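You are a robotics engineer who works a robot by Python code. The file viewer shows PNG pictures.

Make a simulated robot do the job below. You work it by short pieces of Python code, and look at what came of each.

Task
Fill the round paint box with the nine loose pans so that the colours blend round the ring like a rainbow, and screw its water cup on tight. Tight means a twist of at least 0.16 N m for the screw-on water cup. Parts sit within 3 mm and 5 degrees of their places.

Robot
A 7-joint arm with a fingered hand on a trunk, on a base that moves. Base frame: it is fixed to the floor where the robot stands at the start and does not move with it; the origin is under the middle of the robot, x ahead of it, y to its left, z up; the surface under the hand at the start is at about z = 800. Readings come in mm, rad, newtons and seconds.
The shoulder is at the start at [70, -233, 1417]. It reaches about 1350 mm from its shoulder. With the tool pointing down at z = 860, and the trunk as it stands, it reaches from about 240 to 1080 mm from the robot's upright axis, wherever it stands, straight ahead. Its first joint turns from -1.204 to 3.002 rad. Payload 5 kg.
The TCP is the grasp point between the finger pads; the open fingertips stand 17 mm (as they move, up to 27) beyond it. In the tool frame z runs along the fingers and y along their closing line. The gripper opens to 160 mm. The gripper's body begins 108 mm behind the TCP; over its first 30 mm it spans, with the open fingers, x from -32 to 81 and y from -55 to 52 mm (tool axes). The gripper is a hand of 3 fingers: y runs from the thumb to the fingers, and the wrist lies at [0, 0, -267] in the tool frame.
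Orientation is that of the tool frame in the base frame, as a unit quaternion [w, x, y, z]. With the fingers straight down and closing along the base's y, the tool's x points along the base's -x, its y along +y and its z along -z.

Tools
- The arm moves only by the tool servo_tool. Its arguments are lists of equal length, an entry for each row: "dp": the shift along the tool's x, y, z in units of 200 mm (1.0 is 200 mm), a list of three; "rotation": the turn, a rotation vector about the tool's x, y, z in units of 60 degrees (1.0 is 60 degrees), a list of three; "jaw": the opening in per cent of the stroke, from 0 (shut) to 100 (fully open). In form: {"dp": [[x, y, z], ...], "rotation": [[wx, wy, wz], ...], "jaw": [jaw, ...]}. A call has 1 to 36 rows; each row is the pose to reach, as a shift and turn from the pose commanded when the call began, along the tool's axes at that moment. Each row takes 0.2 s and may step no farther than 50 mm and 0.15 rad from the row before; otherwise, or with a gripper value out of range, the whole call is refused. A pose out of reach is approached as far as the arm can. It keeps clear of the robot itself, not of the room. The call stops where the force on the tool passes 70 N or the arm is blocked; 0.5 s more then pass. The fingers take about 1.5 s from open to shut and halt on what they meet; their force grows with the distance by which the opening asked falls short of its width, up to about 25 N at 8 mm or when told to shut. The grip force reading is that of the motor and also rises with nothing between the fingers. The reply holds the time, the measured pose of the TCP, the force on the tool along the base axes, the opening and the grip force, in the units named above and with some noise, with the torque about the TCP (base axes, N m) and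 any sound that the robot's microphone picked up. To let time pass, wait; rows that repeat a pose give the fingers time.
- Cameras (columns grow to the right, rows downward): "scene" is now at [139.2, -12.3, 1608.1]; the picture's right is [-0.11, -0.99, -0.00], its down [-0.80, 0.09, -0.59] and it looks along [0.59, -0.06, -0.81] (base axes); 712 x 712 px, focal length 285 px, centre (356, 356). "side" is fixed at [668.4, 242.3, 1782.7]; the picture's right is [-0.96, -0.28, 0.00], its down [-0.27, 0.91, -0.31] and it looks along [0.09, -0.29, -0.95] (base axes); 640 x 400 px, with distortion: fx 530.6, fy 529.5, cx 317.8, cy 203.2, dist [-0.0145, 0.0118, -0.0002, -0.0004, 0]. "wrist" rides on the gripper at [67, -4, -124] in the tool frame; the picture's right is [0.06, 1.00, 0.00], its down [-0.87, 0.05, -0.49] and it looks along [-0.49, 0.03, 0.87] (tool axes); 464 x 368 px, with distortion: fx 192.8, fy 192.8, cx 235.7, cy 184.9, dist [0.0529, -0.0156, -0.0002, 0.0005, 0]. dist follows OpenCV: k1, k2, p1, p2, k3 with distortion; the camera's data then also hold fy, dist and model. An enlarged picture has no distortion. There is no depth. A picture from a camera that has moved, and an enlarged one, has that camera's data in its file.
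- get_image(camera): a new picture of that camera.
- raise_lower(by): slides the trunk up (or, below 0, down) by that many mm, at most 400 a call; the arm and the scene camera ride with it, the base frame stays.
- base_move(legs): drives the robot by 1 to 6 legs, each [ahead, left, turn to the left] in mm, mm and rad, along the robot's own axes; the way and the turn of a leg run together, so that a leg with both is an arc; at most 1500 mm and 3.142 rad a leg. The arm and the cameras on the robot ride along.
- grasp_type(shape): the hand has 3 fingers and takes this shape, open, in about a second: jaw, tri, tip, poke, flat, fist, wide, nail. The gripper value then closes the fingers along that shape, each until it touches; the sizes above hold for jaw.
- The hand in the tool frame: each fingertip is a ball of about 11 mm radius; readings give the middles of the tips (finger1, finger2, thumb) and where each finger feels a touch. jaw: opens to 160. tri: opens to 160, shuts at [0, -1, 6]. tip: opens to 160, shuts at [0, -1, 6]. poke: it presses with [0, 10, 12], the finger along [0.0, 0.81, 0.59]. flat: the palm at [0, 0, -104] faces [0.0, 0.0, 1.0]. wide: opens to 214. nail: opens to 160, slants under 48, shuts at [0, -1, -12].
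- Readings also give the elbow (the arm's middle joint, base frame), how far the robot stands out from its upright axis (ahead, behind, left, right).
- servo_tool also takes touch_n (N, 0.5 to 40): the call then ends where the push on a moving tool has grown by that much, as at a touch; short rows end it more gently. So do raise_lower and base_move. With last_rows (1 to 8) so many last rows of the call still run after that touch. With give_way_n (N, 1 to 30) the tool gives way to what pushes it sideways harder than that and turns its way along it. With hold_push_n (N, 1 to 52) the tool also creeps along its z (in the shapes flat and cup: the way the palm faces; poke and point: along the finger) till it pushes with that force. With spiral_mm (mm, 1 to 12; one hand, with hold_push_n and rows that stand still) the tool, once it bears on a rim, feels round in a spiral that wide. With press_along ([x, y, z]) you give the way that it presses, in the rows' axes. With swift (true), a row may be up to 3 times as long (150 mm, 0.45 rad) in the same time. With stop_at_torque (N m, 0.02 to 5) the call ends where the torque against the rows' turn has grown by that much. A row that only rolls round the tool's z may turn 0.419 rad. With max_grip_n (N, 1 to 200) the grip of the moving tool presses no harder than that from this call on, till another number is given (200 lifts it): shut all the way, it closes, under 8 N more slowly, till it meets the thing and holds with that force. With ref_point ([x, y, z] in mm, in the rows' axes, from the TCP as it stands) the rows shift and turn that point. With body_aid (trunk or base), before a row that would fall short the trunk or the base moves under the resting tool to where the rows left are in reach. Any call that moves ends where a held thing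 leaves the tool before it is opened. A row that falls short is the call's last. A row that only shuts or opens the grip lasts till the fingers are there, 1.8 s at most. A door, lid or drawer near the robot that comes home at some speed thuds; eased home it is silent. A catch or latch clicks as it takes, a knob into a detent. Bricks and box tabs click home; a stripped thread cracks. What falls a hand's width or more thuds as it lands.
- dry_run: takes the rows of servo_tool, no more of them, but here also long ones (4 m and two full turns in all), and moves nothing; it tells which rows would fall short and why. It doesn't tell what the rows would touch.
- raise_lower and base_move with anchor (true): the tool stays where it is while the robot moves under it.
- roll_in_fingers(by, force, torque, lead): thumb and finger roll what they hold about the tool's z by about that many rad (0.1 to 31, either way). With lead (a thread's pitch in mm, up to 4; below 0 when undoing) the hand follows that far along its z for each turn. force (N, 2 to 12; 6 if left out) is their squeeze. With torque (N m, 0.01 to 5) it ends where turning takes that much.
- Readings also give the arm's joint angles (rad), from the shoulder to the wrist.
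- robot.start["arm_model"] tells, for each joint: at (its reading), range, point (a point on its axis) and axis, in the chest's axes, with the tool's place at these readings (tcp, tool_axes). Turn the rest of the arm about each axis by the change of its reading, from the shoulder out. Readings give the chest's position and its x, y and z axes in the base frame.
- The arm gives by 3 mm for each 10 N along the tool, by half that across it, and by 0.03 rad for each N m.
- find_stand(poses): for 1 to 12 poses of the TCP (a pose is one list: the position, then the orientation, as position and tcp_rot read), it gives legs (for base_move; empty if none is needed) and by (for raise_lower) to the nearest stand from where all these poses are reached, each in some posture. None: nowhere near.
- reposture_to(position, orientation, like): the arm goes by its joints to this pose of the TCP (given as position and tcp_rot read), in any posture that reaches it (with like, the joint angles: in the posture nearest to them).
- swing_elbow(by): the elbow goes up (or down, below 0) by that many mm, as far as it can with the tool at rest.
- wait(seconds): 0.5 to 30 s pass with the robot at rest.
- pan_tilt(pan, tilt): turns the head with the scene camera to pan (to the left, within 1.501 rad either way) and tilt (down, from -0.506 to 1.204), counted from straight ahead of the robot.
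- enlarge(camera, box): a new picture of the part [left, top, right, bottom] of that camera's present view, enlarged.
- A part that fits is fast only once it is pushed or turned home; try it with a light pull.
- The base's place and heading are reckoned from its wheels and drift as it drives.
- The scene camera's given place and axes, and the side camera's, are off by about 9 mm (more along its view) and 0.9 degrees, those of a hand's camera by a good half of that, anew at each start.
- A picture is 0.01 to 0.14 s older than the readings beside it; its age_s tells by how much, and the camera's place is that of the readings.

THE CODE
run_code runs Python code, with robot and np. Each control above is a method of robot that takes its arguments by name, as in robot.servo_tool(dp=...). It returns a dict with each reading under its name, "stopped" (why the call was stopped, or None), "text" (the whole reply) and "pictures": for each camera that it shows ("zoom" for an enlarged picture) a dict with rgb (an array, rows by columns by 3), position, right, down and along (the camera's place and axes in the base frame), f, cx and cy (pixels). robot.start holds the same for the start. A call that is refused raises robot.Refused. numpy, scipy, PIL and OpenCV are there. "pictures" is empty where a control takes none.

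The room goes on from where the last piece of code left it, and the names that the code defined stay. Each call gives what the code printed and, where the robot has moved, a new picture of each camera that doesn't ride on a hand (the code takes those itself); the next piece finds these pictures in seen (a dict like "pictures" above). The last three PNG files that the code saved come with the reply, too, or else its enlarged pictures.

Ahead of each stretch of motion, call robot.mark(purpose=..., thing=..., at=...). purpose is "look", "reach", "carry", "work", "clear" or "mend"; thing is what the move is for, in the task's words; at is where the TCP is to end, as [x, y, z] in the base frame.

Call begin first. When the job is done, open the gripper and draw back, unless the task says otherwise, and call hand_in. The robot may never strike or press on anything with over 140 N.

Request:
begin()

```text
The code runs in /workdir/runs/start0.
clock: 0.0
position: [801.7, 13.2, 1097.3]
tcp_rot: [-0.001, 0.0, 1.0, 0.0]
force: [0.0, -0.4, 0.4]
torque: [0.0, -0.04, 0.01]
gripper_width: 159.6
grip_force: 0.1
shape: jaw
fingertips: [[14.3, 89.8, 7.3], [-15.4, 89.7, 7.0], [-0.1, -91.9, 5.3]]
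joint angles: [1.894, 0.267, -1.974, 1.611, -1.244, 0.293, 1.33]
elbow: [596.8, -346.9, 1578.9]
trunk travel left (down, up): [-807.0, 133.0]
robot x, y, heading: [-1.7, 1.4, -0.0]
stands out: [856.0, 280.0, 280.0, 441.0]
chest position: [8.4, -3.3, 1416.5]
chest axes: [[1.0, 0.0, -0.0053], [0.0, 1.0, 0.0023], [0.0053, -0.0023, 1.0]]
head pan, tilt: [-0.106, 0.934]
at 0 s; pictures: scene, side
```

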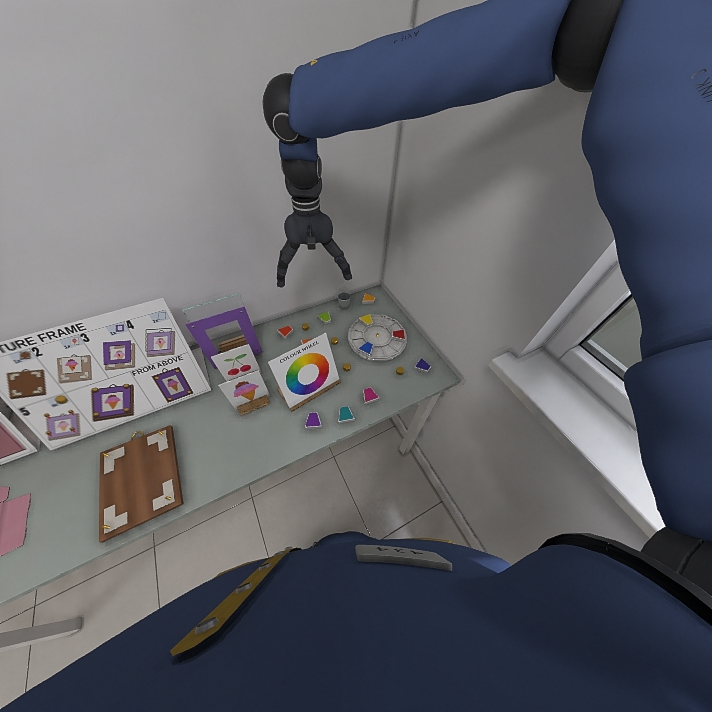

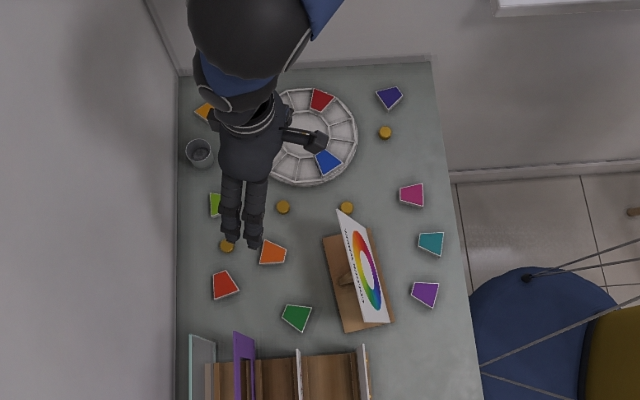

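```python
import json
from PIL import Image
print({k:(v if k!='pictures' else list(v.keys())) for k,v in robot.start.items()})
for k,v in robot.start['pictures'].items():
    print(k,{a:b for a,b in v.items() if a!='rgb'})
r=robot.enlarge(camera='scene',box=[260,270,450,460])
print({a:b for a,b in r['pictures']['zoom'].items() if a!='rgb'})
Image.fromarray(r['pictures']['zoom']['rgb']).save('a.png')
r=robot.enlarge(camera='side',box=[170,50,470,350])
Image.fromarray(r['pictures']['zoom']['rgb']).save('b.png')
r=robot.get_image(camera='wrist')
print({a:b for a,b in r['pictures']['wrist'].items() if a!='rgb'})
Image.fromarray(r['pictures']['wrist']['rgb']).resize((1392,1104),Image.BICUBIC).save('c.png')
```

```text
{'stopped': None, 'text': 'clock: 0.0\nposition: [801.7, 13.2, 1097.3]\ntcp_rot: [-0.001, 0.0, 1.0, 0.0]\nforce: [0.0, -0.4, 0.4]\ntorque: [0.0, -0.04, 0.01]\ngripper_width: 159.6\ngrip_force: 0.1\nshape: jaw\nfingertips: [[14.3, 89.8, 7.3], [-15.4, 89.7, 7.0], [-0.1, -91.9, 5.3]]\njoint angles: [1.894, 0.267, -1.974, 1.611, -1.244, 0.293, 1.33]\nelbow: [596.8, -346.9, 1578.9]\ntrunk travel left (down, up): [-807.0, 133.0]\nrobot x, y, heading: [-1.7, 1.4, -0.0]\nstands out: [856.0, 280.0, 280.0, 441.0]\nchest position: [8.4, -3.3, 1416.5]\nchest axes: [[1.0, 0.0, -0.0053], [0.0, 1.0, 0.0023], [0.0053, -0.0023, 1.0]]\nhead pan, tilt: [-0.106, 0.934]', 'clock': 0.0, 'position': [801.7, 13.2, 1097.3], 'tcp_rot': [-0.001, 0.0, 1.0, 0.0], 'force': [0.0, -0.4, 0.4], 'torque': [0.0, -0.04, 0.01], 'gripper_width': 159.6, 'grip_force': 0.1, 'shape': 'jaw', 'fingertips': [[14.3, 89.8, 7.3], [-15.4, 89.7, 7.0], [-0.1, -91.9, 5.3]], 'joint angles': [1.894, 0.267, -1.974, 1.611, -1.244, 0.293, 1.33], 'elbow': [596.8, -346.9, 1578.9], 'trunk travel left (down, up)': [-807.0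, 133.0], 'robot x, y, heading': [-1.7, 1.4, -0.0], 'stands out': [856.0, 280.0, 280.0, 441.0], 'chest position': [8.4, -3.3, 1416.5], 'chest axes': [[1.0, 0.0, -0.0053], [0.0, 1.0, 0.0023], [0.0053, -0.0023, 1.0]], 'head pan, tilt': [-0.106, 0.934], 'pictures': ['scene', 'wrist', 'side'], 'arm_model': {'at': [1.89298, 0.26756, -1.97432, 1.61076, -1.24407, 0.29322, 1.32942], 'range': [[-1.15192, 2.96706], [-0.40143, 2.56563], [-2.56563, 2.56563], [0.03491, 2.51327], [-1.46608, 1.46608], [-2.00713, 2.00713], [-3.00197, 3.00197]], 'point': [[62.5, -142.0, 1.2], [62.5, -230.0, 1.4], [216.4, -274.4, 53.8], [588.8, -344.6, 164.8], [759.4, 26.9, 45.4], [786.7, 20.0, -44.5], [787.2, 19.8, -99.5]], 'axis': [[0.0, -1.0, 0.0023], [0.3216, -0.0022, -0.9469], [0.9132, -0.2636, 0.3107], [-0.1974, 0.3808, 0.9033], [0.9267, -0.228, 0.2987], [0.2394, 0.9709, -0.0017], [0.0093, -0.004, -0.9999]], 'slides': [False, False, False, False, False, False, False], 'tcp': [789.1, 18.9, -311.2], 'tool_axes': [[-1.0, 0.0003, -0.0093], [0.0003, 1.0, -0.004], [0.0093, -0.004, -0.9999]]}}
scene {'position': array([ 139.2,  -12.3, 1608.1]), 'right': array([-0.1067, -0.9943, -0.0017]), 'down': array([-0.8026,  0.0871, -0.5901]), 'along': array([ 0.5869, -0.0616, -0.8073]), 'f': 284.6, 'cx': 356.0, 'cy': 356.0, 'age_s': 0.026}
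wrist {'position': array([ 734.4,    9.6, 1221. ]), 'right': array([-0.0622,  0.9981,  0.0015]), 'down': array([0.8695, 0.0534, 0.491 ]), 'along': array([ 0.4899,  0.0318, -0.8712]), 'f': 192.8, 'cx': 235.7, 'cy': 184.9, 'fy': 192.8, 'dist': array([ 0.0529, -0.0156, -0.0002,  0.0005,  0.    ]), 'model': 'radial', 'age_s': 0.04}
side {'position': array([ 668.4,  242.3, 1782.7]), 'right': array([-0.9603, -0.279 ,  0.    ]), 'down': array([-0.2656,  0.9141, -0.3064]), 'along': array([ 0.0855, -0.2942, -0.9519]), 'f': 530.6, 'cx': 317.8, 'cy': 203.2, 'fy': 529.5, 'dist': array([-0.0145,  0.0118, -0.0002, -0.0004,  0.    ]), 'model': 'radial', 'age_s': 0.044}
{'position': array([ 139.2,  -12.3, 1608.1]), 'right': array([-0.1067, -0.9943, -0.0017]), 'down': array([-0.8026,  0.0871, -0.5901]), 'along': array([ 0.5869, -0.0616, -0.8073]), 'f': 1066.4, 'cx': 359.7, 'cy': 322.3, 'age_s': 0.026}
{'position': array([ 734.4,    9.6, 1221. ]), 'right': array([-0.0622,  0.9981,  0.0015]), 'down': array([0.8695, 0.0534, 0.491 ]), 'along': array([ 0.4899,  0.0318, -0.8712]), 'f': 192.8, 'cx': 235.7, 'cy': 184.9, 'fy': 192.8, 'dist': array([ 0.0529, -0.0156, -0.0002,  0.0005,  0.    ]), 'model': 'radial', 'age_s': 0.04}
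at 0 s; pictures: a.png, b.png, c.png
```

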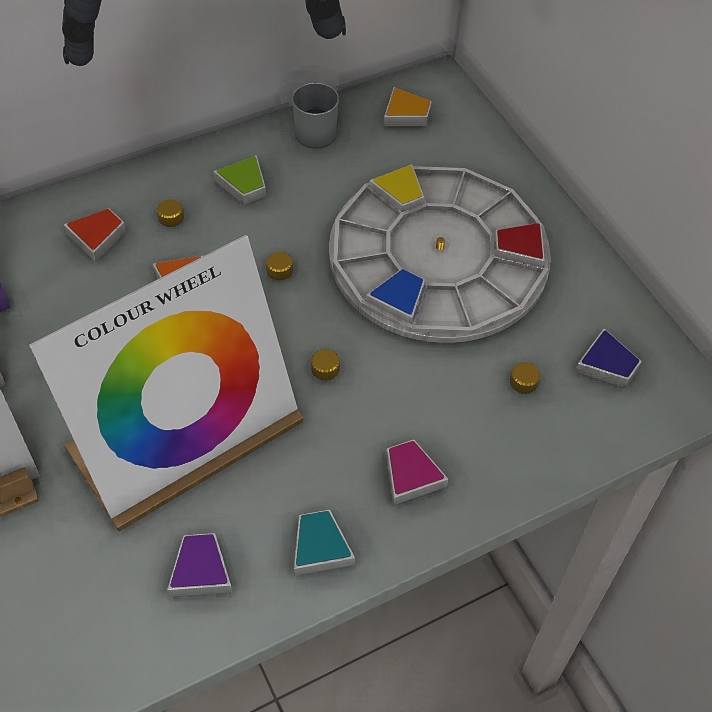

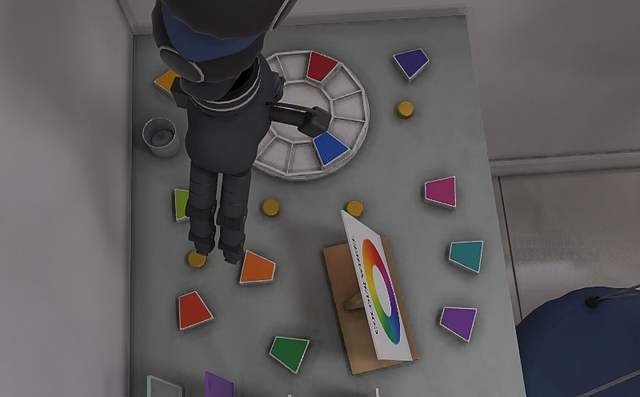

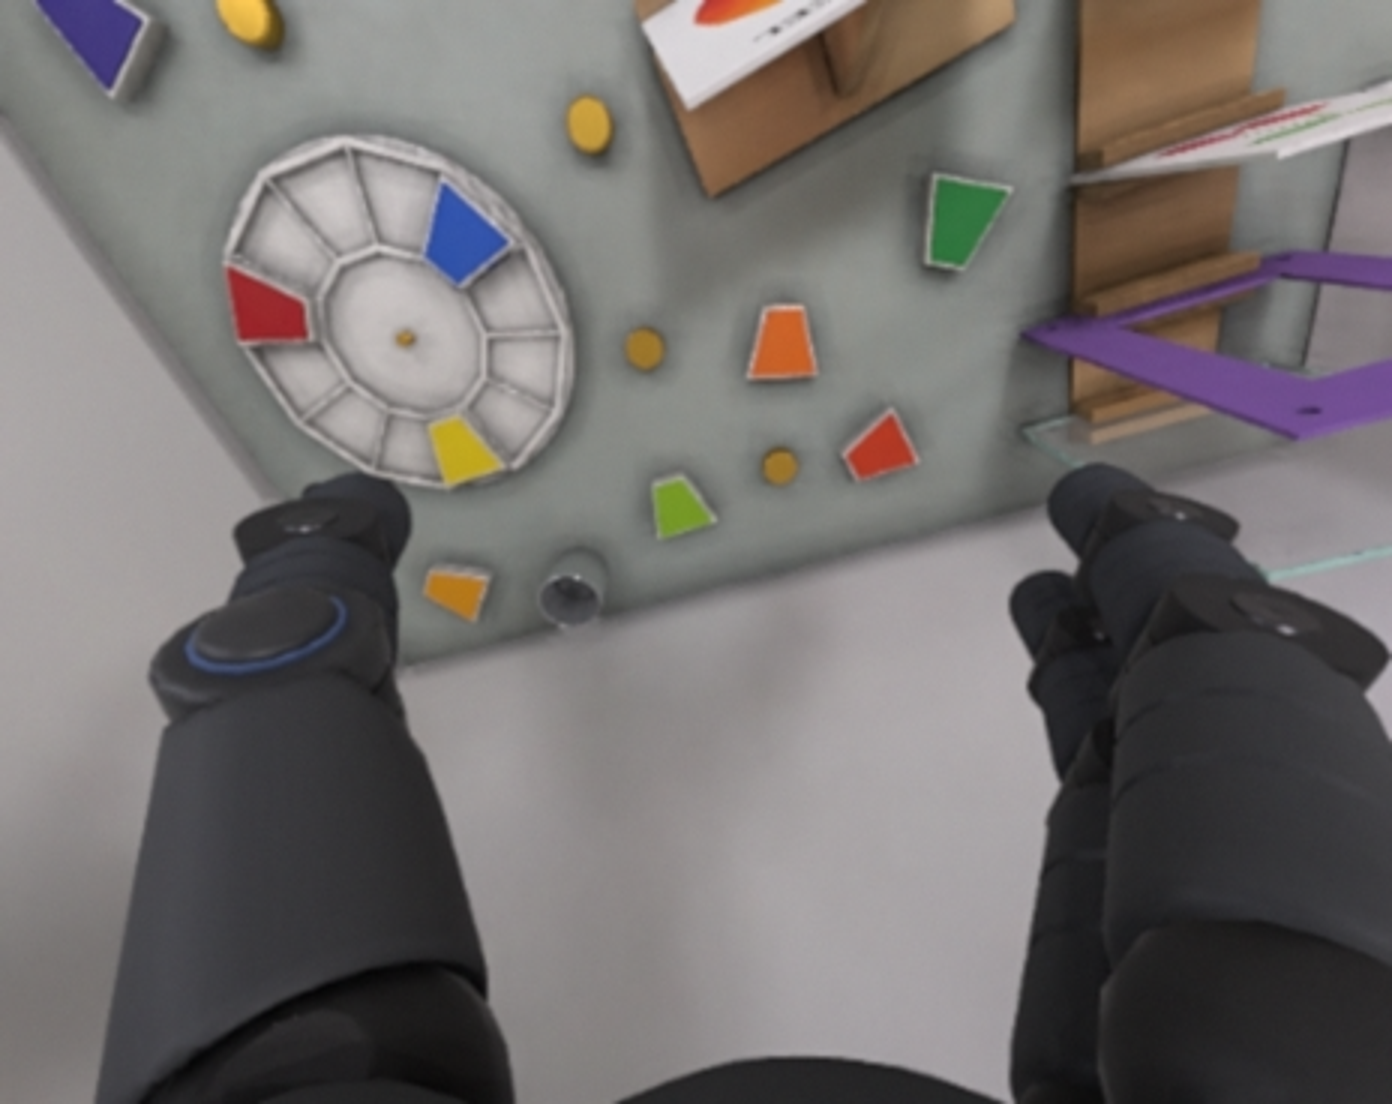

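```python
import cv2, pickle
from scipy.spatial.transform import Rotation as Rot
def zoom(cam,box,name=None):
    r=robot.enlarge(camera=cam,box=[int(b) for b in box])
    p=r['pictures']['zoom']
    if name: Image.fromarray(p['rgb']).save(name)
    return p
def meta(p): return {a:b for a,b in p.items() if a!='rgb'}
Z={}
Z['s_box']=zoom('scene',[338,300,418,380],'a.png')
Z['s_cup']=zoom('scene',[325,280,385,320],'b.png')
Z['w_box']=zoom('wrist',[60,30,210,220],'c.png')
for k in Z: print(k,Z[k]['rgb'].shape,meta(Z[k]))
```

```text
s_box (712, 712, 3) {'position': array([ 139.2,  -12.3, 1608.1]), 'right': array([-0.1067, -0.9943, -0.0017]), 'down': array([-0.8026,  0.0871, -0.5901]), 'along': array([ 0.5869, -0.0616, -0.8073]), 'f': 2532.7, 'cx': 160.2, 'cy': 498.4, 'age_s': 0.026}
s_cup (712, 712, 3) {'position': array([ 139.2,  -12.3, 1608.1]), 'right': array([-0.1067, -0.9943, -0.0017]), 'down': array([-0.8026,  0.0871, -0.5901]), 'along': array([ 0.5869, -0.0616, -0.8073]), 'f': 3376.9, 'cx': 367.9, 'cy': 1020.5, 'age_s': 0.026}
w_box (374, 464, 3) {'position': array([ 734.4,    9.6, 1221. ]), 'right': array([-0.0622,  0.9981,  0.0015]), 'down': array([0.8695, 0.0534, 0.491 ]), 'along': array([ 0.4899,  0.0318, -0.8712]), 'f': 387.9, 'cx': 428.5, 'cy': 303.2, 'age_s': 0.04}
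at 0 s; pictures: a.png, b.png, c.png
```

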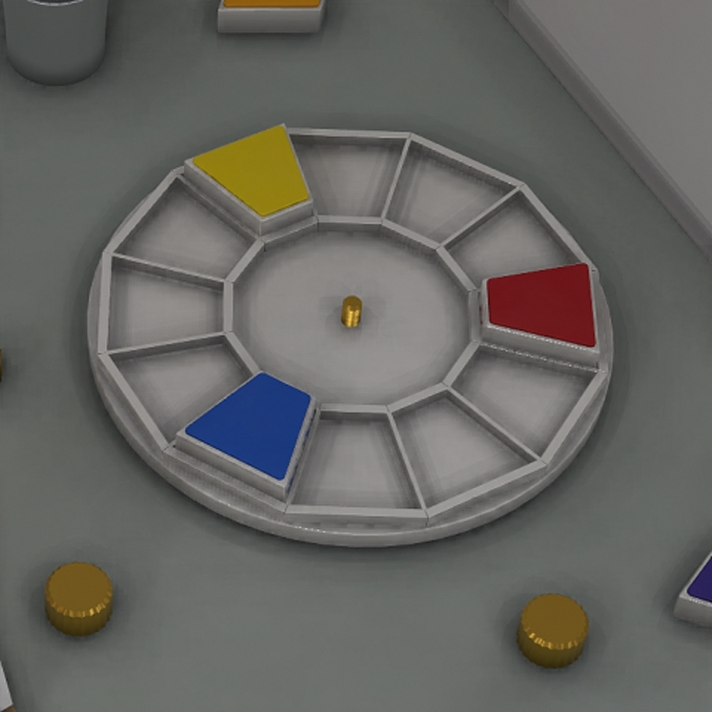

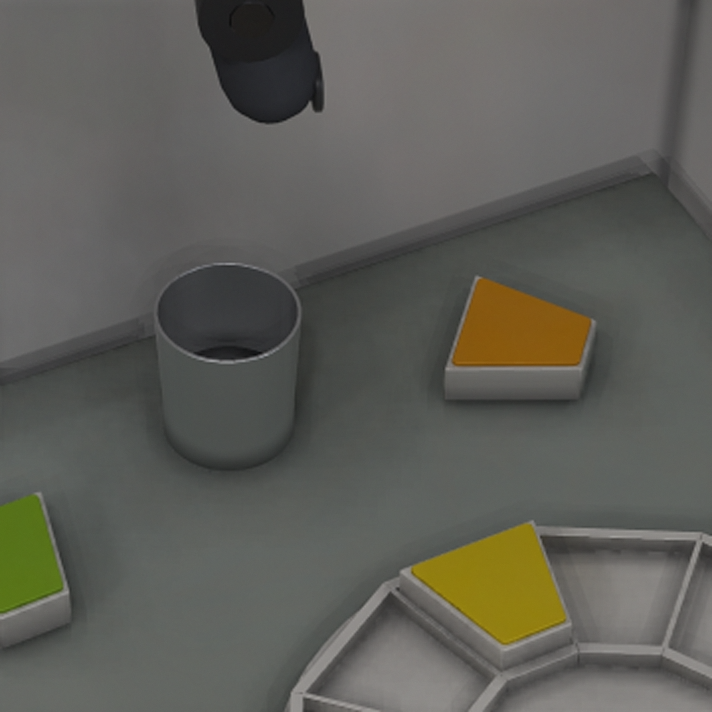

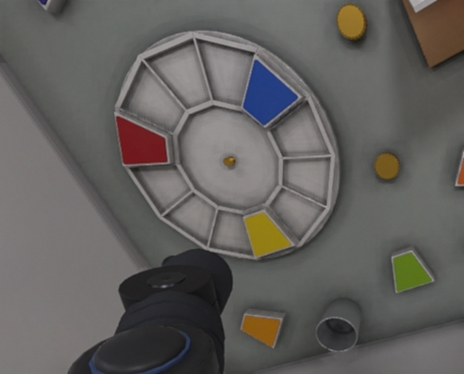

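```python
def ray(p,uv):
    uv=np.asarray(uv,float)
    x=(uv[...,0]-p['cx'])/p['f']; y=(uv[...,1]-p['cy'])/p.get('fy',p['f'])
    if 'dist' in p:
        pts=cv2.undistortPoints(np.stack([x,y],-1).reshape(-1,1,2),np.eye(3),np.array(p['dist'])).reshape(uv.shape)
        x=pts[...,0];y=pts[...,1]
    d=x[...,None]*p['right']+y[...,None]*p['down']+p['along']
    return d/np.linalg.norm(d,axis=-1,keepdims=True)
def onz(p,uv,z):
    d=ray(p,uv); t=(z-p['position'][2])/d[...,2]
    return p['position']+t[...,None]*d
def proj(p,X):
    X=np.asarray(X,float)-p['position']
    x=X@p['right']/(X@p['along']); y=X@p['down']/(X@p['along'])
    if 'dist' in p:
        k1,k2,p1,p2,k3=p['dist']; r2=x*x+y*y; s=1+k1*r2+k2*r2**2+k3*r2**3
        x,y=x*s+2*p1*x*y+p2*(r2+2*x*x), y*s+p1*(r2+2*y*y)+2*p2*x*y
    return np.stack([x*p['f']+p['cx'],y*p.get('fy',p['f'])+p['cy']],-1)
P0=robot.start['pictures']
sidepx=dict(indigo=(389,97),magenta=(412,195),teal=(432,243),violet=(425,294),green=(297,317),orange=(272,253),redorange=(224,285),lime=(215,204),amber=(204,112),red=(321,99),blue=(327,162))
rough={k:onz(P0['side'],v,815) for k,v in sidepx.items()}
rough['yellow']=onz(P0['scene'],(366,319.5),820)
for k,v in rough.items(): print(k,v.round(),proj(P0['scene'],v).round(),proj(P0['wrist'],v).round())
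ZZ={}
for k,v in rough.items():
    for cam,h in (('scene',20),('side',32),('wrist',30)):
        u=proj(P0[cam],v); H,W=P0[cam]['rgb'].shape[:2]
        if not(0<u[0]<W and 0<u[1]<H): continue
        hw=h*W/H
        l=np.clip(u[0]-hw,0,W-2*hw); t=np.clip(u[1]-h,0,H-2*h)
        ZZ[k,cam]=zoom(cam,[l,t,l+2*hw,t+2*h])
def sheet(imgs,name,w=300,cols=4):
    ims=[cv2.resize(i,(w,int(w*i.shape[0]/i.shape[1])),interpolation=cv2.INTER_AREA) for i in imgs]
    h=max(i.shape[0] for i in ims); rows=(len(ims)+cols-1)//cols
    S=np.zeros((rows*h,cols*w,3),np.uint8)
    for n,i in enumerate(ims): S[n//cols*h:n//cols*h+i.shape[0],n%cols*w:n%cols*w+w]=i
    Image.fromarray(S).save(name)
for cam,n in (('scene','a.png'),('side','b.png'),('wrist','c.png')):
    sheet([ZZ[k]['rgb'] for k in ZZ if k[1]==cam],n)
```

```text
indigo [ 679. -318.  815.] [428. 358.] [30. 16.]
magenta [ 586. -123.  815.] [376. 387.] [145. -60.]
teal [528. -41. 815.] [352. 406.] [ 205. -120.]
violet [520.  56. 815.] [321. 412.] [ 283. -122.]
green [731. 160. 815.] [288. 358.] [318.  78.]
orange [810.  61. 815.] [317. 338.] [258. 120.]
redorange [876. 142. 815.] [294. 327.] [291. 153.]
lime [944.  -0. 815.] [331. 311.] [226. 177.]
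amber [1032. -179.  815.] [374. 292.] [154. 204.]
red [ 812. -274.  815.] [407. 330.] [ 86. 108.]
blue [ 762. -144.  815.] [374. 344.] [151.  85.]
yellow [ 878. -128.  820.] [366. 319.] [167. 148.]
at 0 s; pictures: a.png, b.png, c.png
```

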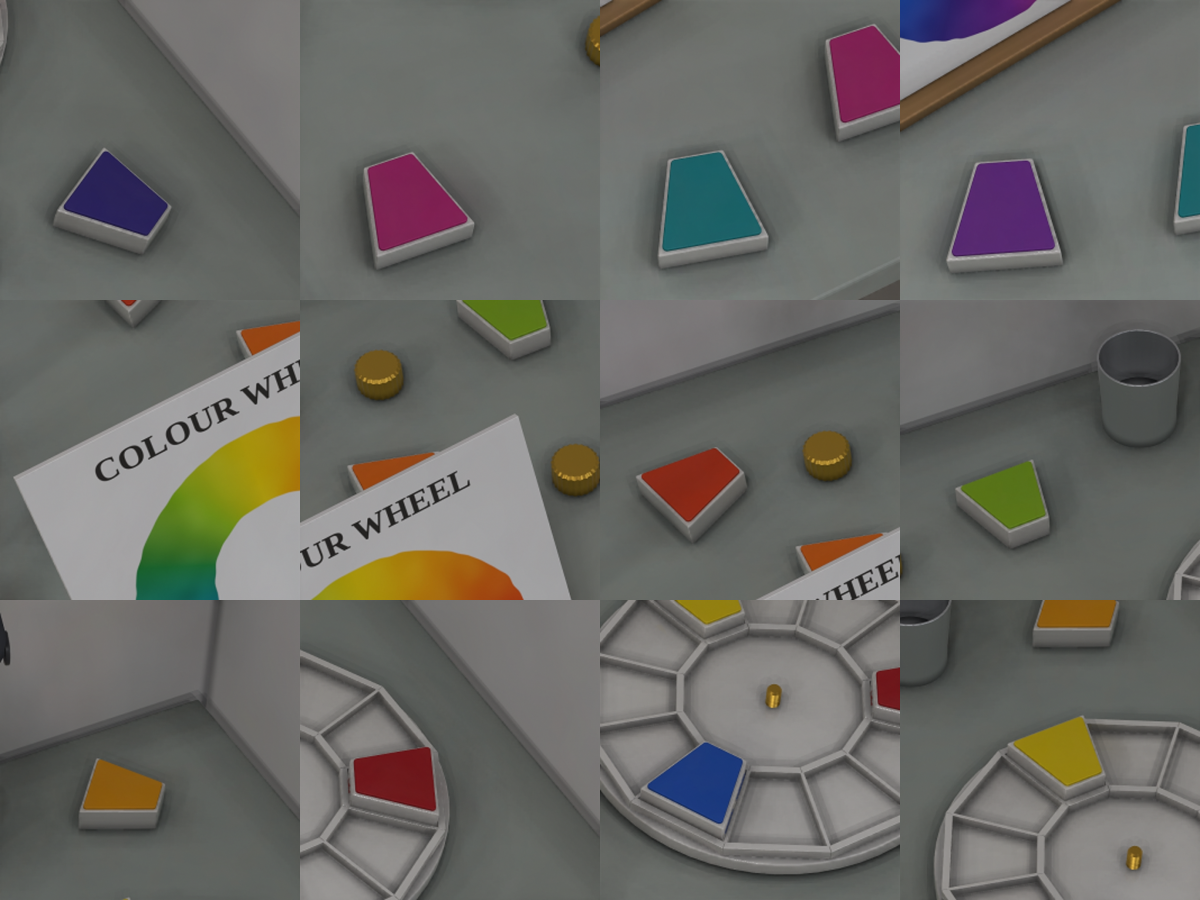

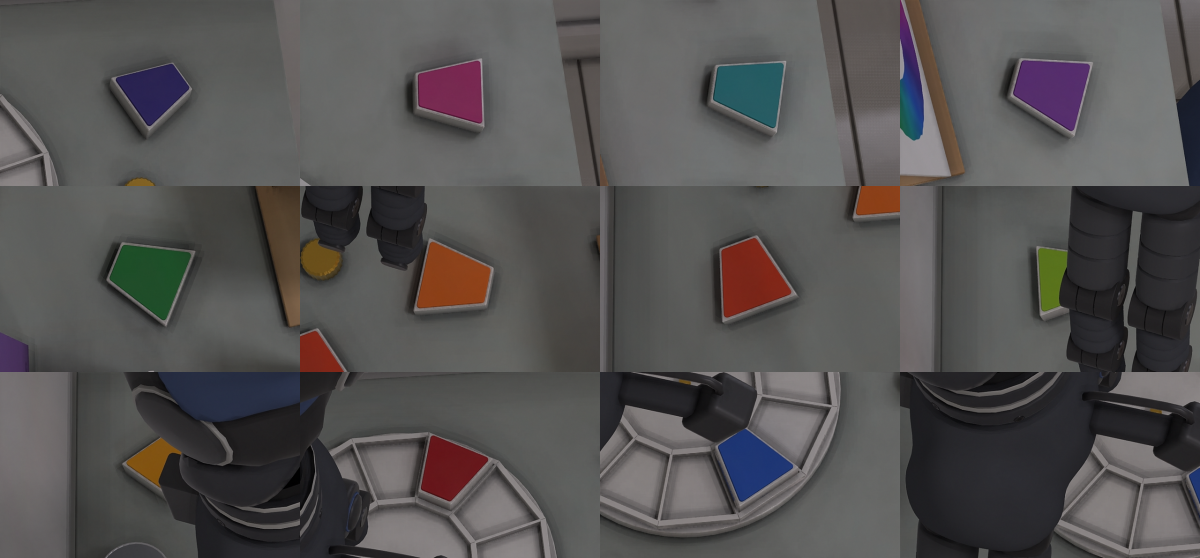

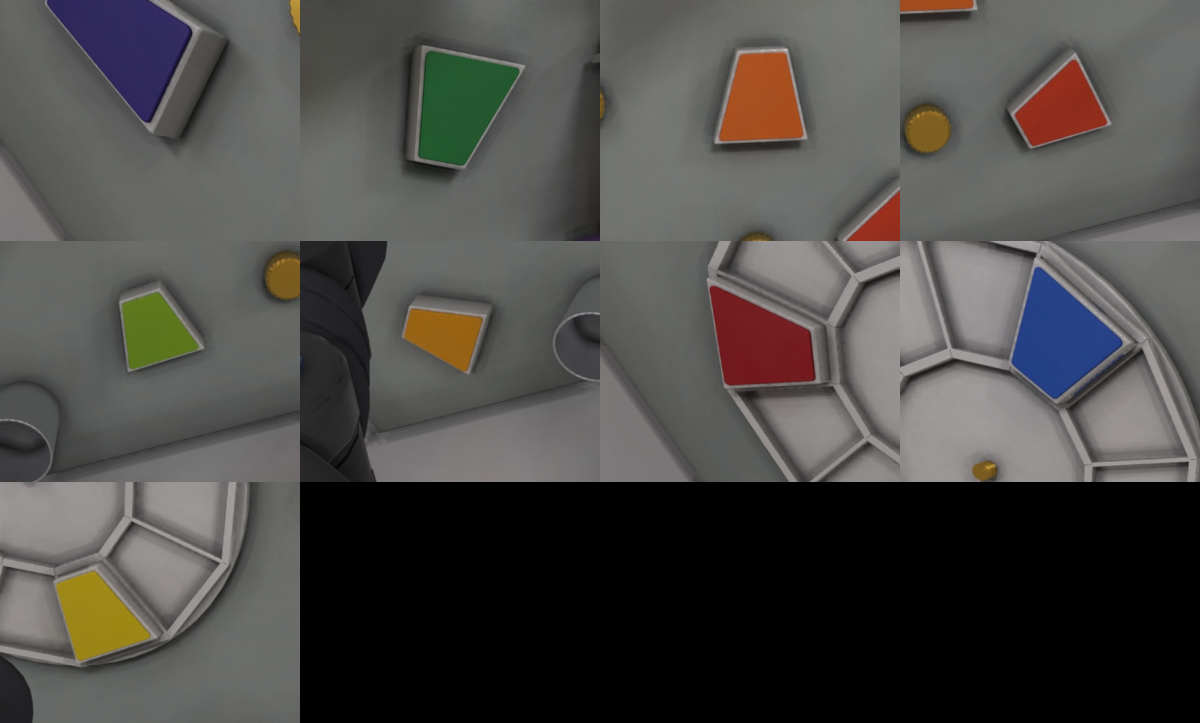

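```python
from scipy.optimize import least_squares
from scipy import ndimage as ndi
def blob(p,uv,maxd=150):
    im=cv2.GaussianBlur(p['rgb'],(0,0),1.0).astype(float)
    mx=im.max(2);mn=im.min(2); ch=mx-mn
    m=(ch/(mx+8)>0.33)&(ch>22)
    m=ndi.binary_opening(m,iterations=2)
    lab,n=ndi.label(m)
    best=None
    for i in range(1,n+1):
        mm=lab==i
        if mm.sum()<400: continue
        c=np.array(ndi.center_of_mass(mm))[::-1]
        d=np.linalg.norm(c-uv)
        if best is None or d<best[0]: best=(d,mm)
    if best is None or best[0]>maxd: return None
    mm=ndi.binary_fill_holes(best[1])
    # half-level chroma boundary
    core=ndi.binary_erosion(mm,iterations=4)
    col=np.median(im[core],0); cv=col-col.mean(); 
    s=(im-im.mean(2,keepdims=True))@cv/(cv@cv)
    s=s*ndi.binary_dilation(mm,iterations=5)
    up=cv2.resize(s,None,fx=3,fy=3,interpolation=cv2.INTER_LINEAR)>0.5
    cs,_=cv2.findContours(up.astype(np.uint8),cv2.RETR_EXTERNAL,cv2.CHAIN_APPROX_NONE)
    c=max(cs,key=cv2.contourArea)[:,0,:].astype(float)
    return (c+0.5)/3   # pixel-edge coordinates (pixel centre = i+0.5)
def quadfit(c):
    hull=cv2.convexHull(c.astype(np.float32))
    per=cv2.arcLength(hull,True)
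    for e in np.linspace(0.01,0.12,40):
        a=cv2.approxPolyDP(hull,e*per,True)
        if len(a)<=4: break
    q=a[:,0,:].astype(float)
    if len(q)!=4: return None,None
    for it in range(3):
        L=[];res=[]
        for i in range(4):
            a,b=q[i],q[(i+1)%4]; l=np.linalg.norm(b-a); t=(b-a)/l; n=np.array([-t[1],t[0]])
            s=(c-a)@t; d=(c-a)@n
            k=(s>0.15*l)&(s<0.85*l)&(abs(d)<max(4,0.08*l))
            pts=c[k]
            if len(pts)<5: return None,None
            mu=pts.mean(0); w,v=np.linalg.eigh(np.cov((pts-mu).T)); nn=v[:,0]
            L.append((nn,nn@mu)); res.append(np.sqrt(max(w[0],0)))
        q=np.array([np.linalg.solve([L[i-1][0],L[i][0]],[L[i-1][1],L[i][1]]) for i in range(4)])
    return q,max(res)
def order(p,q,z):
    X=onz(p,q,z)[:,:2]
    a=np.sum(X[:,0]*np.roll(X[:,1],-1)-X[:,1]*np.roll(X[:,0],-1))
    if a<0: q=q[::-1];X=X[::-1]
    l=np.linalg.norm(np.roll(X,-1,0)-X,axis=1); i=np.argmin(l)
    return np.roll(q,-i,0),np.roll(l,-i)   # short edge first (0->1), ccw
OBS={}
skip={('green','scene'),('orange','scene'),('lime','side'),('amber','side'),('yellow','side'),('indigo','wrist')}
for (k,cam),p in ZZ.items():
    if (k,cam) in skip: continue
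    c=blob(p,proj(p,rough[k]),250)
    q,r=quadfit(c)
    q,l=order(p,q,815)
    OBS[k,cam]=(p,q)
    print(k,cam,round(r,2),l.round(1),onz(p,q,815).mean(0).round(1))
```

```text
indigo scene 0.21 [22.8 43.5 45.  43.4] [ 652.4 -295.3  815. ]
indigo side 0.11 [22.6 43.3 45.2 43.3] [ 676.2 -321.6  815. ]
magenta scene 0.15 [22.6 44.1 45.3 44.3] [563.5 -99.7 815. ]
magenta side 0.14 [22.8 43.3 45.2 43.4] [ 586.8 -124.5  815. ]
teal scene 0.13 [22.7 44.  45.5 44.2] [507.  -17.9 815. ]
teal side 0.12 [22.6 43.2 45.  43.2] [530.8 -42.6 815. ]
violet scene 0.17 [22.9 44.1 45.8 44.3] [497.6  78.7 815. ]
violet side 0.11 [22.7 43.3 45.1 43.3] [521.3  52.8 815. ]
green side 0.11 [22.6 43.3 45.  43.3] [734.4 158.  815. ]
green wrist 0.13 [22.2 42.6 44.2 42.7] [726.9 161.3 815. ]
orange side 0.14 [22.7 43.5 45.2 43.5] [807.2  60.6 815. ]
orange wrist 0.12 [22.3 43.  44.5 43.1] [798.6  64.8 815. ]
redorange scene 0.12 [24.  44.1 47.3 44. ] [860.7 172.1 815. ]
redorange side 0.13 [22.7 43.5 45.2 43.6] [878.7 140.1 815. ]
redorange wrist 0.1 [22.6 42.7 44.8 42.9] [869.5 143.3 815. ]
lime scene 0.13 [22.7 44.9 45.7 45.4] [912.4  24.8 815. ]
lime wrist 0.12 [22.4 43.1 44.6 43.1] [921.7  -1.1 815. ]
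amber scene 0.11 [23.5 44.  46.2 43.6] [1000.2 -157.3  815. ]
amber wrist 0.12 [23.2 43.  45.5 43.2] [1011.1 -182.9  815. ]
red scene 0.19 [23.7 44.3 46.6 43.8] [ 797.8 -238.6  815. ]
red side 0.12 [23.  44.1 45.8 44.1] [ 812.5 -269.1  815. ]
red wrist 0.14 [23.2 44.8 46.4 44.9] [ 803.2 -264.9  815. ]
blue scene 0.14 [23.3 44.3 46.7 44.6] [ 749.9 -116.1  815. ]
blue side 0.11 [22.8 44.1 45.6 44. ] [ 763.8 -146.3  815. ]
blue wrist 0.11 [23.1 44.4 46.  44.5] [ 754.3 -139.9  815. ]
yellow scene 0.14 [23.  45.2 46.  45.6] [ 881.8 -133.9  815. ]
yellow wrist 0.12 [23.4 44.5 46.5 44.4] [ 886.7 -160.2  815. ]
at 0 s; pictures: none, as the robot has not moved
```

```python
def qR(q): return Rot.from_quat([q[1],q[2],q[3],q[0]]).as_matrix()
st=robot.start
R0=qR(st['tcp_rot'])
def camR(p): return np.stack([p['right'],p['down'],p['along']],1)
def adj(p,d):
    # d: shift (camera axes) and rotation (camera axes)
    Rc=camR(p); R2=Rc@Rot.from_rotvec(d[3:6]).as_matrix()
    o={k:v for k,v in p.items()}
    o['position']=p['position']+Rc@d[:3]; o['right'],o['down'],o['along']=R2[:,0],R2[:,1],R2[:,2]
    return o
def trap(a,b,L): # local x = outward (from short to long side); origin at mid-length
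    return np.array([[-L/2,a/2],[-L/2,-a/2],[L/2,-b/2],[L/2,b/2]])
def place(T,x,y,th,z):
    c,s=np.cos(th),np.sin(th)
    return np.c_[x+c*T[:,0]-s*T[:,1],y+s*T[:,0]+c*T[:,1],np.full(len(T),z)]
loose=['indigo','magenta','teal','violet','green','orange','redorange','lime','amber']
fixed=['red','yellow','blue']
def pose_from(X):
    m0=(X[0]+X[1])/2;m1=(X[2]+X[3])/2;c=(m0+m1)/2;d=m1-m0
    return np.array([c[0],c[1],np.arctan2(d[1],d[0])])
init={}
for (k,cam),(p,q) in OBS.items(): init[k]=pose_from(onz(p,q,815))
names=loose+fixed
cams=['scene','side','wrist']
def unpack(x):
    D={c:x[6*i:6*i+6] for i,c in enumerate(cams)}
    a,b,L,z0,z1=x[18:23]
    PP={k:x[23+3*i:26+3*i] for i,k in enumerate(names)}
    return D,(a,b,L),z0,z1,PP
def resid(x):
    D,sh,z0,z1,PP=unpack(x); T=trap(*sh); r=[]
    for (k,cam),(p,q) in OBS.items():
        X=place(T,*PP[k],z1 if k in fixed else z0)
        r.append(((proj(adj(p,D[cam]),X)-q)/p['f']/ (0.0002 if cam!='wrist' else 0.0004)).ravel())
    for c in cams:
        s=0.55 if c=='wrist' else 1
        r.append(D[c]/(s*np.array([5,5,8,0.009,0.009,0.009])))
    return np.concatenate(r)
x0=np.r_[np.zeros(18),22.5,45,42,815,820,np.concatenate([init[k] for k in names])]
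S=least_squares(resid,x0,x_scale='jac')
D,sh,z0,z1,PP=unpack(S.x)
cov=np.linalg.inv(S.jac.T@S.jac); sd=np.sqrt(np.diag(cov))
np.set_printoptions(suppress=True,linewidth=150)
print(np.sqrt(np.mean(S.fun**2)),sh,z0,z1,sd[18:26])
for c in cams: print(c,D[c][:3].round(1),np.degrees(D[c][3:]).round(2))
for k in names: print(k,PP[k][:2].round(1),np.degrees(PP[k][2]).round(1))
C=np.mean([PP[k][:2] for k in fixed],0); print(C,[ (np.linalg.norm(PP[k][:2]-C).round(2),np.degrees(np.arctan2(*(PP[k][:2]-C)[::-1])).round(2)) for k in fixed])
```

```text
0.6667715331143398 (np.float64(23.0994037001881), np.float64(46.0212371953423), np.float64(42.76154762184519)) 803.4420664664212 815.7136596348445 [0.219968   0.42852367 0.39663278 6.1329177  6.02939148 2.97156338 3.98682966 0.00458267]
scene [-3.2 -3.4  7.1] [ 0.07  1.55 -0.37]
side [ 1.6  8.5 -9.5] [-0.02  0.41 -0.13]
wrist [-3.3 -0.4 -0.1] [ 0.26  0.43 -0.04]
indigo [ 664.6 -324.3] 47.0
magenta [ 573.5 -123.5] -165.4
teal [516.3 -40. ] -175.2
violet [506.6  57.3] 178.2
green [723.8 164.9] 174.6
orange [798.   65.7] 6.2
redorange [870.5 146.8] 126.9
lime [924.4  -1.4] 22.7
amber [1015.8 -186.8] 70.0
red [ 801.7 -263.7] -98.3
yellow [ 884.3 -159.4] 21.7
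blue [ 752.7 -140.2] 141.7
[ 812.88807435 -187.75387683] [(np.float64(76.77), np.float64(-98.38)), (np.float64(76.8), np.float64(21.67)), (np.float64(76.73), np.float64(141.66))]
at 0 s; pictures: none, as the robot has not moved
```

```python
def zat(cam,X,h,name=None,P=None):
    P=P or P0[cam]
    u=proj(adj(P,D[cam]),X); H,W=P['rgb'].shape[:2]; hw=h*W/H
    l=np.clip(u[0]-hw,0,W-2*hw); t=np.clip(u[1]-h,0,H-2*h)
    return zoom(cam,[l,t,l+2*hw,t+2*h],name)
Z['s_violet']=zat('scene',[*PP['violet'][:2],z0],14,'a.png')
Z['s_blue']=zat('scene',[*PP['blue'][:2],z1],18,'b.png')
Z['side_cup']=zoom('side',[165,128,245,178],'c.png')
```

```text
at 0 s; pictures: a.png, b.png, c.png
```

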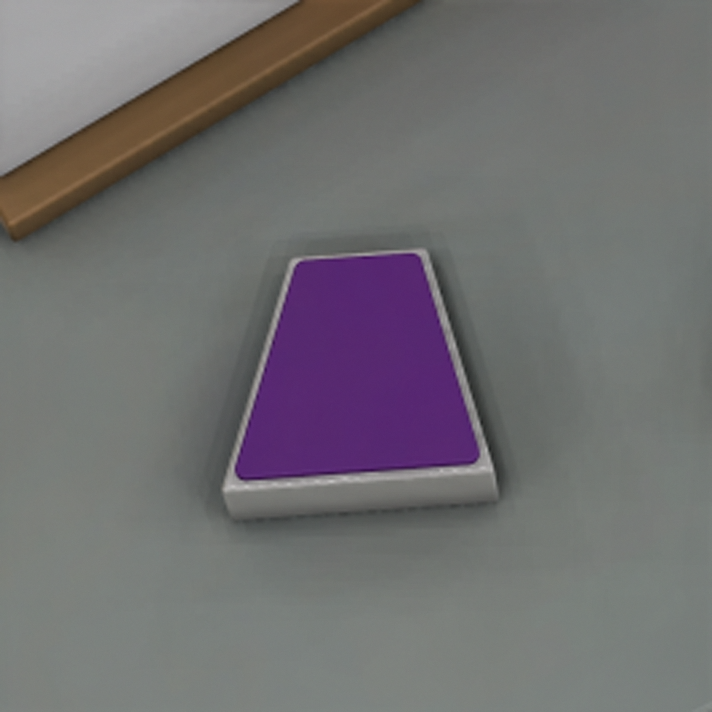

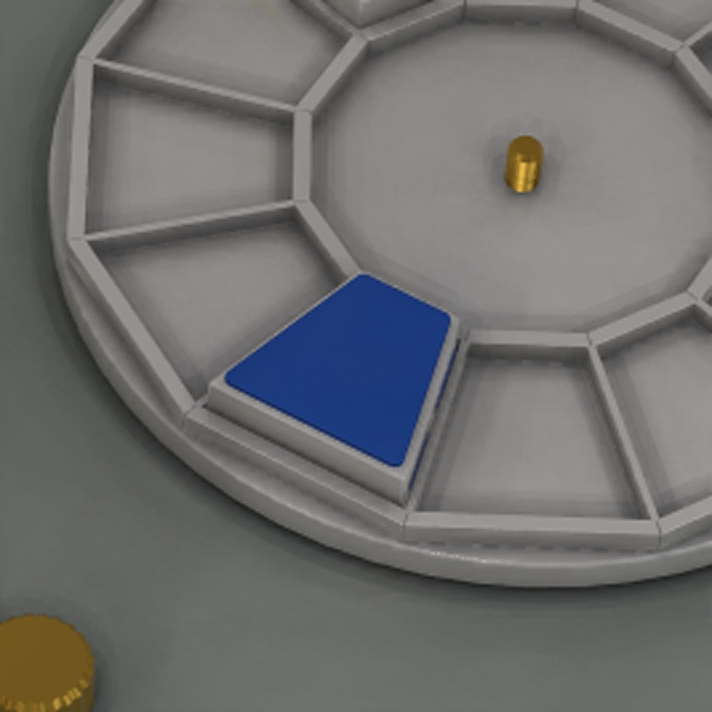

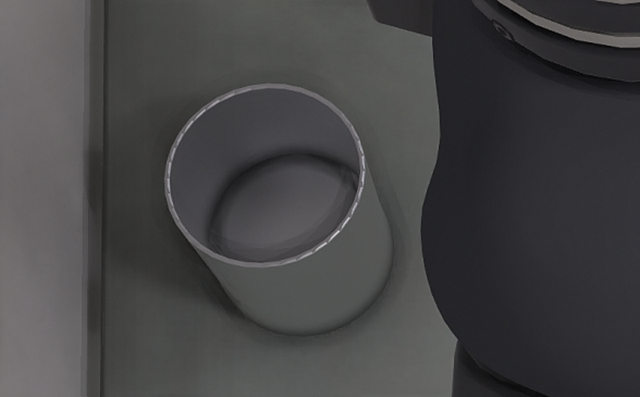

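```python
def A(p,cam): return adj(p,D[cam])
def local(X,pose):
    c,s=np.cos(pose[2]),np.sin(pose[2]); d=np.asarray(X)[...,:2]-pose[:2]
    return np.stack([d[...,0]*c+d[...,1]*s,-d[...,0]*s+d[...,1]*c],-1)
def height_at(p,uv,xy):
    d=ray(p,uv); t=((np.asarray(xy)-p['position'][:2])@d[:2])/(d[:2]@d[:2]); return (p['position']+t*d)[2]
def tri(lst):
    M=np.zeros((3,3));b=np.zeros(3)
    for p,uv in lst:
        d=ray(p,uv);Q=np.eye(3)-np.outer(d,d);M+=Q;b+=Q@p['position']
    X=np.linalg.solve(M,b)
    return X,[round(float(np.linalg.norm(np.cross(X-p['position'],ray(p,uv)))),2) for p,uv in lst]
p=A(Z['s_violet'],'scene')
for dz in (0,0.5,1):
  X=onz(p,np.array([(222,488),(494,470),(427,248),(289,257.)]),z0-dz); print(local(X,PP['violet']).round(1))
print('h',z0-height_at(p,(231,521),X[0,:2]),z0-height_at(p,(499,502),X[1,:2]))
p=A(Z['s_blue'],'scene')
# wall corners
pts=np.array([(405,525),(660,531),(590,340),(465,336),(302,203),(303,111),(85,58),(75,240),(192,415.)])
for zz in (z1-6,z1-8,z1-10):
    X=onz(p,pts,zz); print(round(zz-z1),np.linalg.norm(X[:,:2]-C,axis=1).round(1),np.degrees(np.arctan2(X[:,1]-C[1],X[:,0]-C[0])).round(1))
print('stud top',height_at(p,(525,147),C)-z1,'base',height_at(p,(523,181),C)-z1, 'dia',35/p['f']*np.linalg.norm(np.r_[C,z1]-p['position']))
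# cup
ps=A(Z['s_cup'],'scene');pd=A(Z['side_cup'],'side');pw=A(Z['w_box'],'wrist')
Xc,e=tri([(ps,(228,313)),(pd,(265,175)),(pw,(337,334))]);print('cup top',Xc,e)
print(np.linalg.norm(onz(pd,(165,178),Xc[2])-onz(pd,(366,172),Xc[2])), height_at(ps,(229,419),Xc[:2]))
# card
sc=A(P0['scene'],'scene');sd_=A(P0['side'],'side');wr=A(P0['wrist'],'wrist')
print('card top R',tri([(sc,(260+248/712*190,270+236/712*190)),(sd_,(336,209)),(wr,(690/3,106/3))]))
print('card top L',tri([(sc,(260+31/712*190,270+344/712*190)),(sd_,(364,322))]))
zt=z0-15
print('card base',onz(sd_,np.array([(323,237),(345,333),(392,322),(366,228.)]),zt+8).round())
print('table',onz(sd_,np.array([(179,77),(431,61),(482,400),(176,400.)]),zt).round())
print('knobs',onz(sd_,np.array([(385,132),(346,207),(283,206),(226,245.)]),zt+15).round())
print('frame top',tri([(sc,(248,308)),(sd_,(234,332)),(wr,(1300/3,436/3))]))
print('glass top',tri([(sc,(241,292)),(sd_,(189,335))]))
```

```text
[[ 22.6 -24.7]
 [ 22.9  25. ]
 [-22.4  13. ]
 [-22.5 -13. ]]
[[ 22.4 -24.7]
 [ 22.7  25. ]
 [-22.6  13. ]
 [-22.7 -13. ]]
[[ 22.2 -24.8]
 [ 22.5  24.9]
 [-22.9  12.9]
 [-23.  -13.1]]
h 16.60984424611945 16.16154518856058
-6 [110.4 109.4  55.7  56.   54.   52.3 105.  106.8 108.7] [ 157.1 -173.9 -174.3  156.8  100.4   70.2   68.3   98.4  128.4]
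-8 [108.9 108.   54.2  54.5  53.4  52.6 105.5 106.4 107.6] [ 156.9 -173.5 -173.6  156.5   98.7   68.3   67.4   97.5  127.8]
-10 [107.5 106.7  52.7  52.9  52.9  53.  106.  106.  106.5] [ 156.8 -173.2 -173.   156.3   97.    66.5   66.5   96.6  127.2]
stud top -3.819493973312433 base -15.757975412592714 dia 8.053692430001655
cup top [995.81535891 -81.94178807 837.96320874] [0.23, 0.28, 0.5]
49.212583086896814 790.3723611166288
card top R (array([699.85111857,  -1.31340831, 968.39709082]), [1.12, 0.71, 1.35])
card top L (array([611.59508689, 159.34164171, 968.62605062]), [0.63, 0.63])
card base [[717.   7. 796.]
 [629. 169. 796.]
 [551. 126. 796.]
 [642. -34. 796.]]
table [[1111. -248.  788.]
 [ 601. -441.  788.]
 [ 363.  213.  788.]
 [ 885.  364.  788.]]
knobs [[ 656. -240.  803.]
 [ 690.  -62.  803.]
 [ 809.  -29.  803.]
 [ 889.   76.  803.]]
frame top (array([ 789.05115208,  226.75566785, 1006.01655493]), [6.66, 3.43, 3.85])
glass top (array([ 850.64101739,  249.00713952, 1010.8543342 ]), [3.54, 3.54])
at 0 s; pictures: none, as the robot has not moved
```

```python
AM=st['arm_model']
AT=np.array(AM['at']);PT=np.array(AM['point']);AX=np.array(AM['axis']);AX/=np.linalg.norm(AX,axis=1,keepdims=True);RG=np.array(AM['range'])
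def fk(q,chest=None,CA=None):
    chest=np.array(st['chest position']) if chest is None else np.array(chest)
    CA=np.array(st['chest axes']).T if CA is None else CA
    R=np.eye(3);t=np.zeros(3);pts=[];axs=[]
    for i in range(7):
        pts.append(R@PT[i]+t);axs.append(R@AX[i])
        Ri=Rot.from_rotvec(AX[i]*(q[i]-AT[i])).as_matrix()
        t=R@(PT[i]-Ri@PT[i])+t;R=R@Ri
    tcp=R@np.array(AM['tcp'])+t;Rt=R@np.array(AM['tool_axes']).T
    return CA@tcp+chest,CA@Rt,np.array(pts)@CA.T+chest,np.array(axs)@CA.T
print(fk(AT)[0],fk(AT)[2].round())
def Rdown(psi):
    y=np.array([np.cos(psi),np.sin(psi),0]);z=np.array([0,0,-1.]);return np.stack([np.cross(y,z),y,z],1)
def rel(p0,R0,p,R):
    return list(R0.T@(np.asarray(p)-p0)/200),list(Rot.from_matrix(R0.T@R).as_rotvec()/(np.pi/3))
dp,ro=rel(np.array(st['position']),R0,[813,-188,900],Rdown(np.radians(90)))
r=robot.dry_run(dp=[dp],rotation=[ro],jaw=[50]);print(r)
dp,ro=rel(np.array(st['position']),R0,[1016,-187,806],Rdown(np.radians(70)))
r=robot.dry_run(dp=[dp],rotation=[ro],jaw=[50]);print(r)
zoom('scene',[330,0,712,620],'a.png')
zoom('side',[120,0,640,200],'b.png')
zoom('scene',[170,270,310,430],'c.png');
```

```text
[ 795.85064   16.31576 1101.16124] [[  71. -145. 1417.]
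 [  71. -233. 1417.]
 [ 225. -278. 1469.]
 [ 598. -348. 1577.]
 [ 768.   23. 1458.]
 [ 795.   17. 1368.]
 [ 795.   17. 1313.]]
{'stopped': None, 'text': 'every row is in reach\nfingertips at the last pose, as now bent (base frame): [[796.0, -96.0, 894.0], [826.0, -96.0, 894.0], [811.0, -278.0, 896.0]]', 'every row is in reach': '', 'fingertips at the last pose, as now bent (base frame)': [[796.0, -96.0, 894.0], [826.0, -96.0, 894.0], [811.0, -278.0, 896.0]], 'pictures': {}}
{'stopped': None, 'text': 'every row is in reach\nfingertips at the last pose, as now bent (base frame): [[1031.0, -96.0, 800.0], [1059.0, -106.0, 800.0], [983.0, -272.0, 802.0]]', 'every row is in reach': '', 'fingertips at the last pose, as now bent (base frame)': [[1031.0, -96.0, 800.0], [1059.0, -106.0, 800.0], [983.0, -272.0, 802.0]], 'pictures': {}}
at 0 s; pictures: scene, side, a.png, b.png, c.png
```

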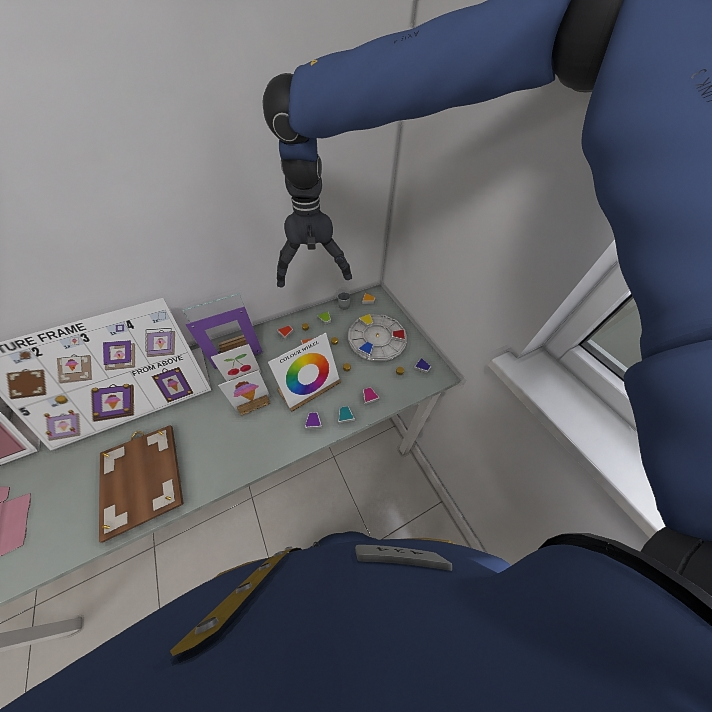

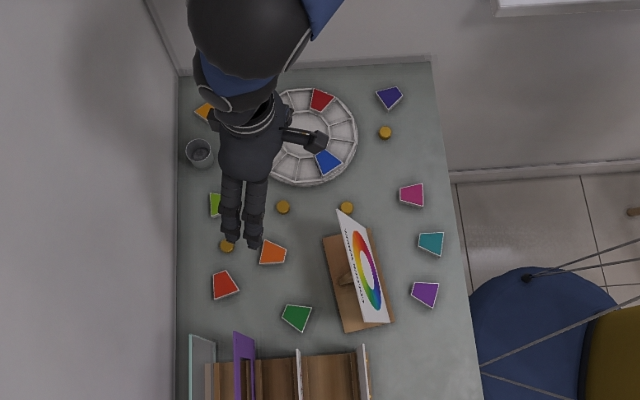

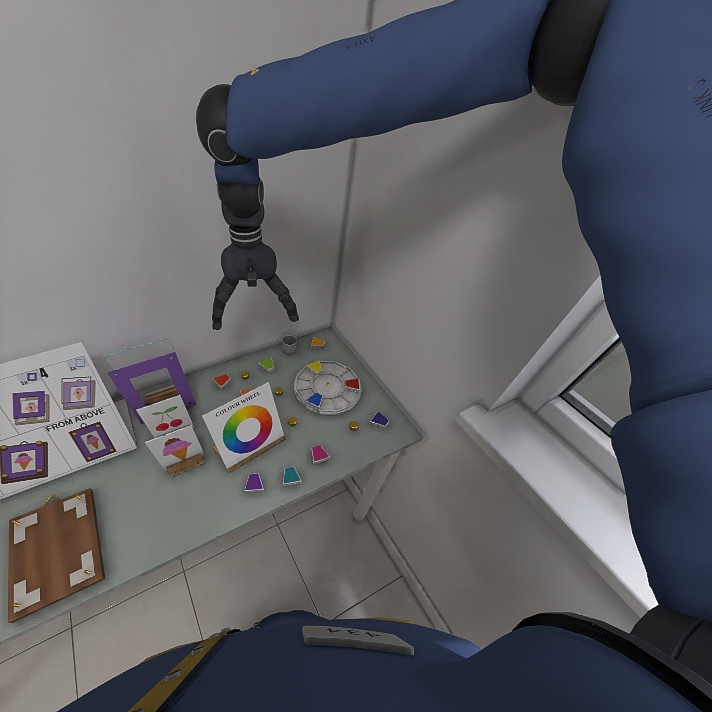

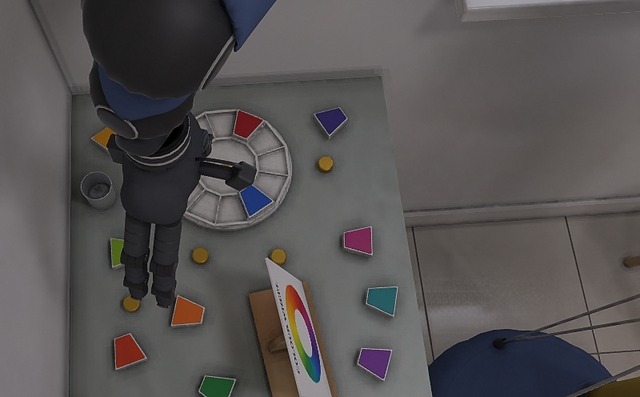

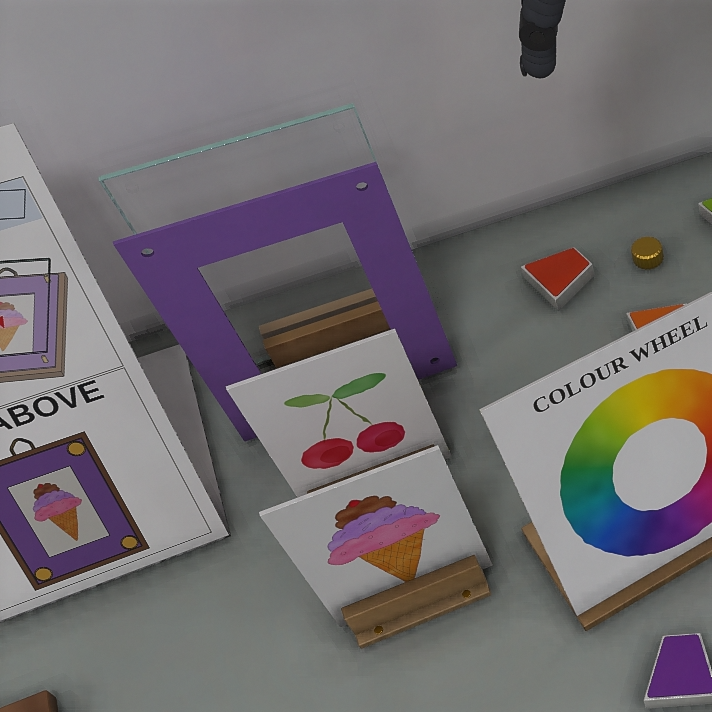

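```python
zs=A(zoom('scene',[170,270,310,430]),'scene')
zd=zoom('side',[170,300,400,400],'a.png');zd=A(zd,'side')
zc=A(zoom('side',[130,0,230,100],'b.png'),'side')
ze=A(zoom('scene',[360,230,420,310],'c.png'),'scene')
for nm,a,b in (('frame',(376,162),(1298/3,437/3)),('frame bottom',(457,366),(1024/3,333/3))):
    print(nm,tri([(zs,a),(wr,b)]))
print('floor line',onz(sd_,np.array([(456,183),(640,173.)]),0))
```

```text
frame (array([ 789.34476775,  228.86858305, 1009.31992988]), [0.39, 0.39])
frame bottom (array([783.10316717, 228.2380457 , 795.79365584]), [1.69, 1.69])
floor line [[ 355.71202628 -516.95116163    0.        ]
 [-282.41668219 -744.83164745    0.        ]]
at 0 s; pictures: a.png, b.png, c.png
```

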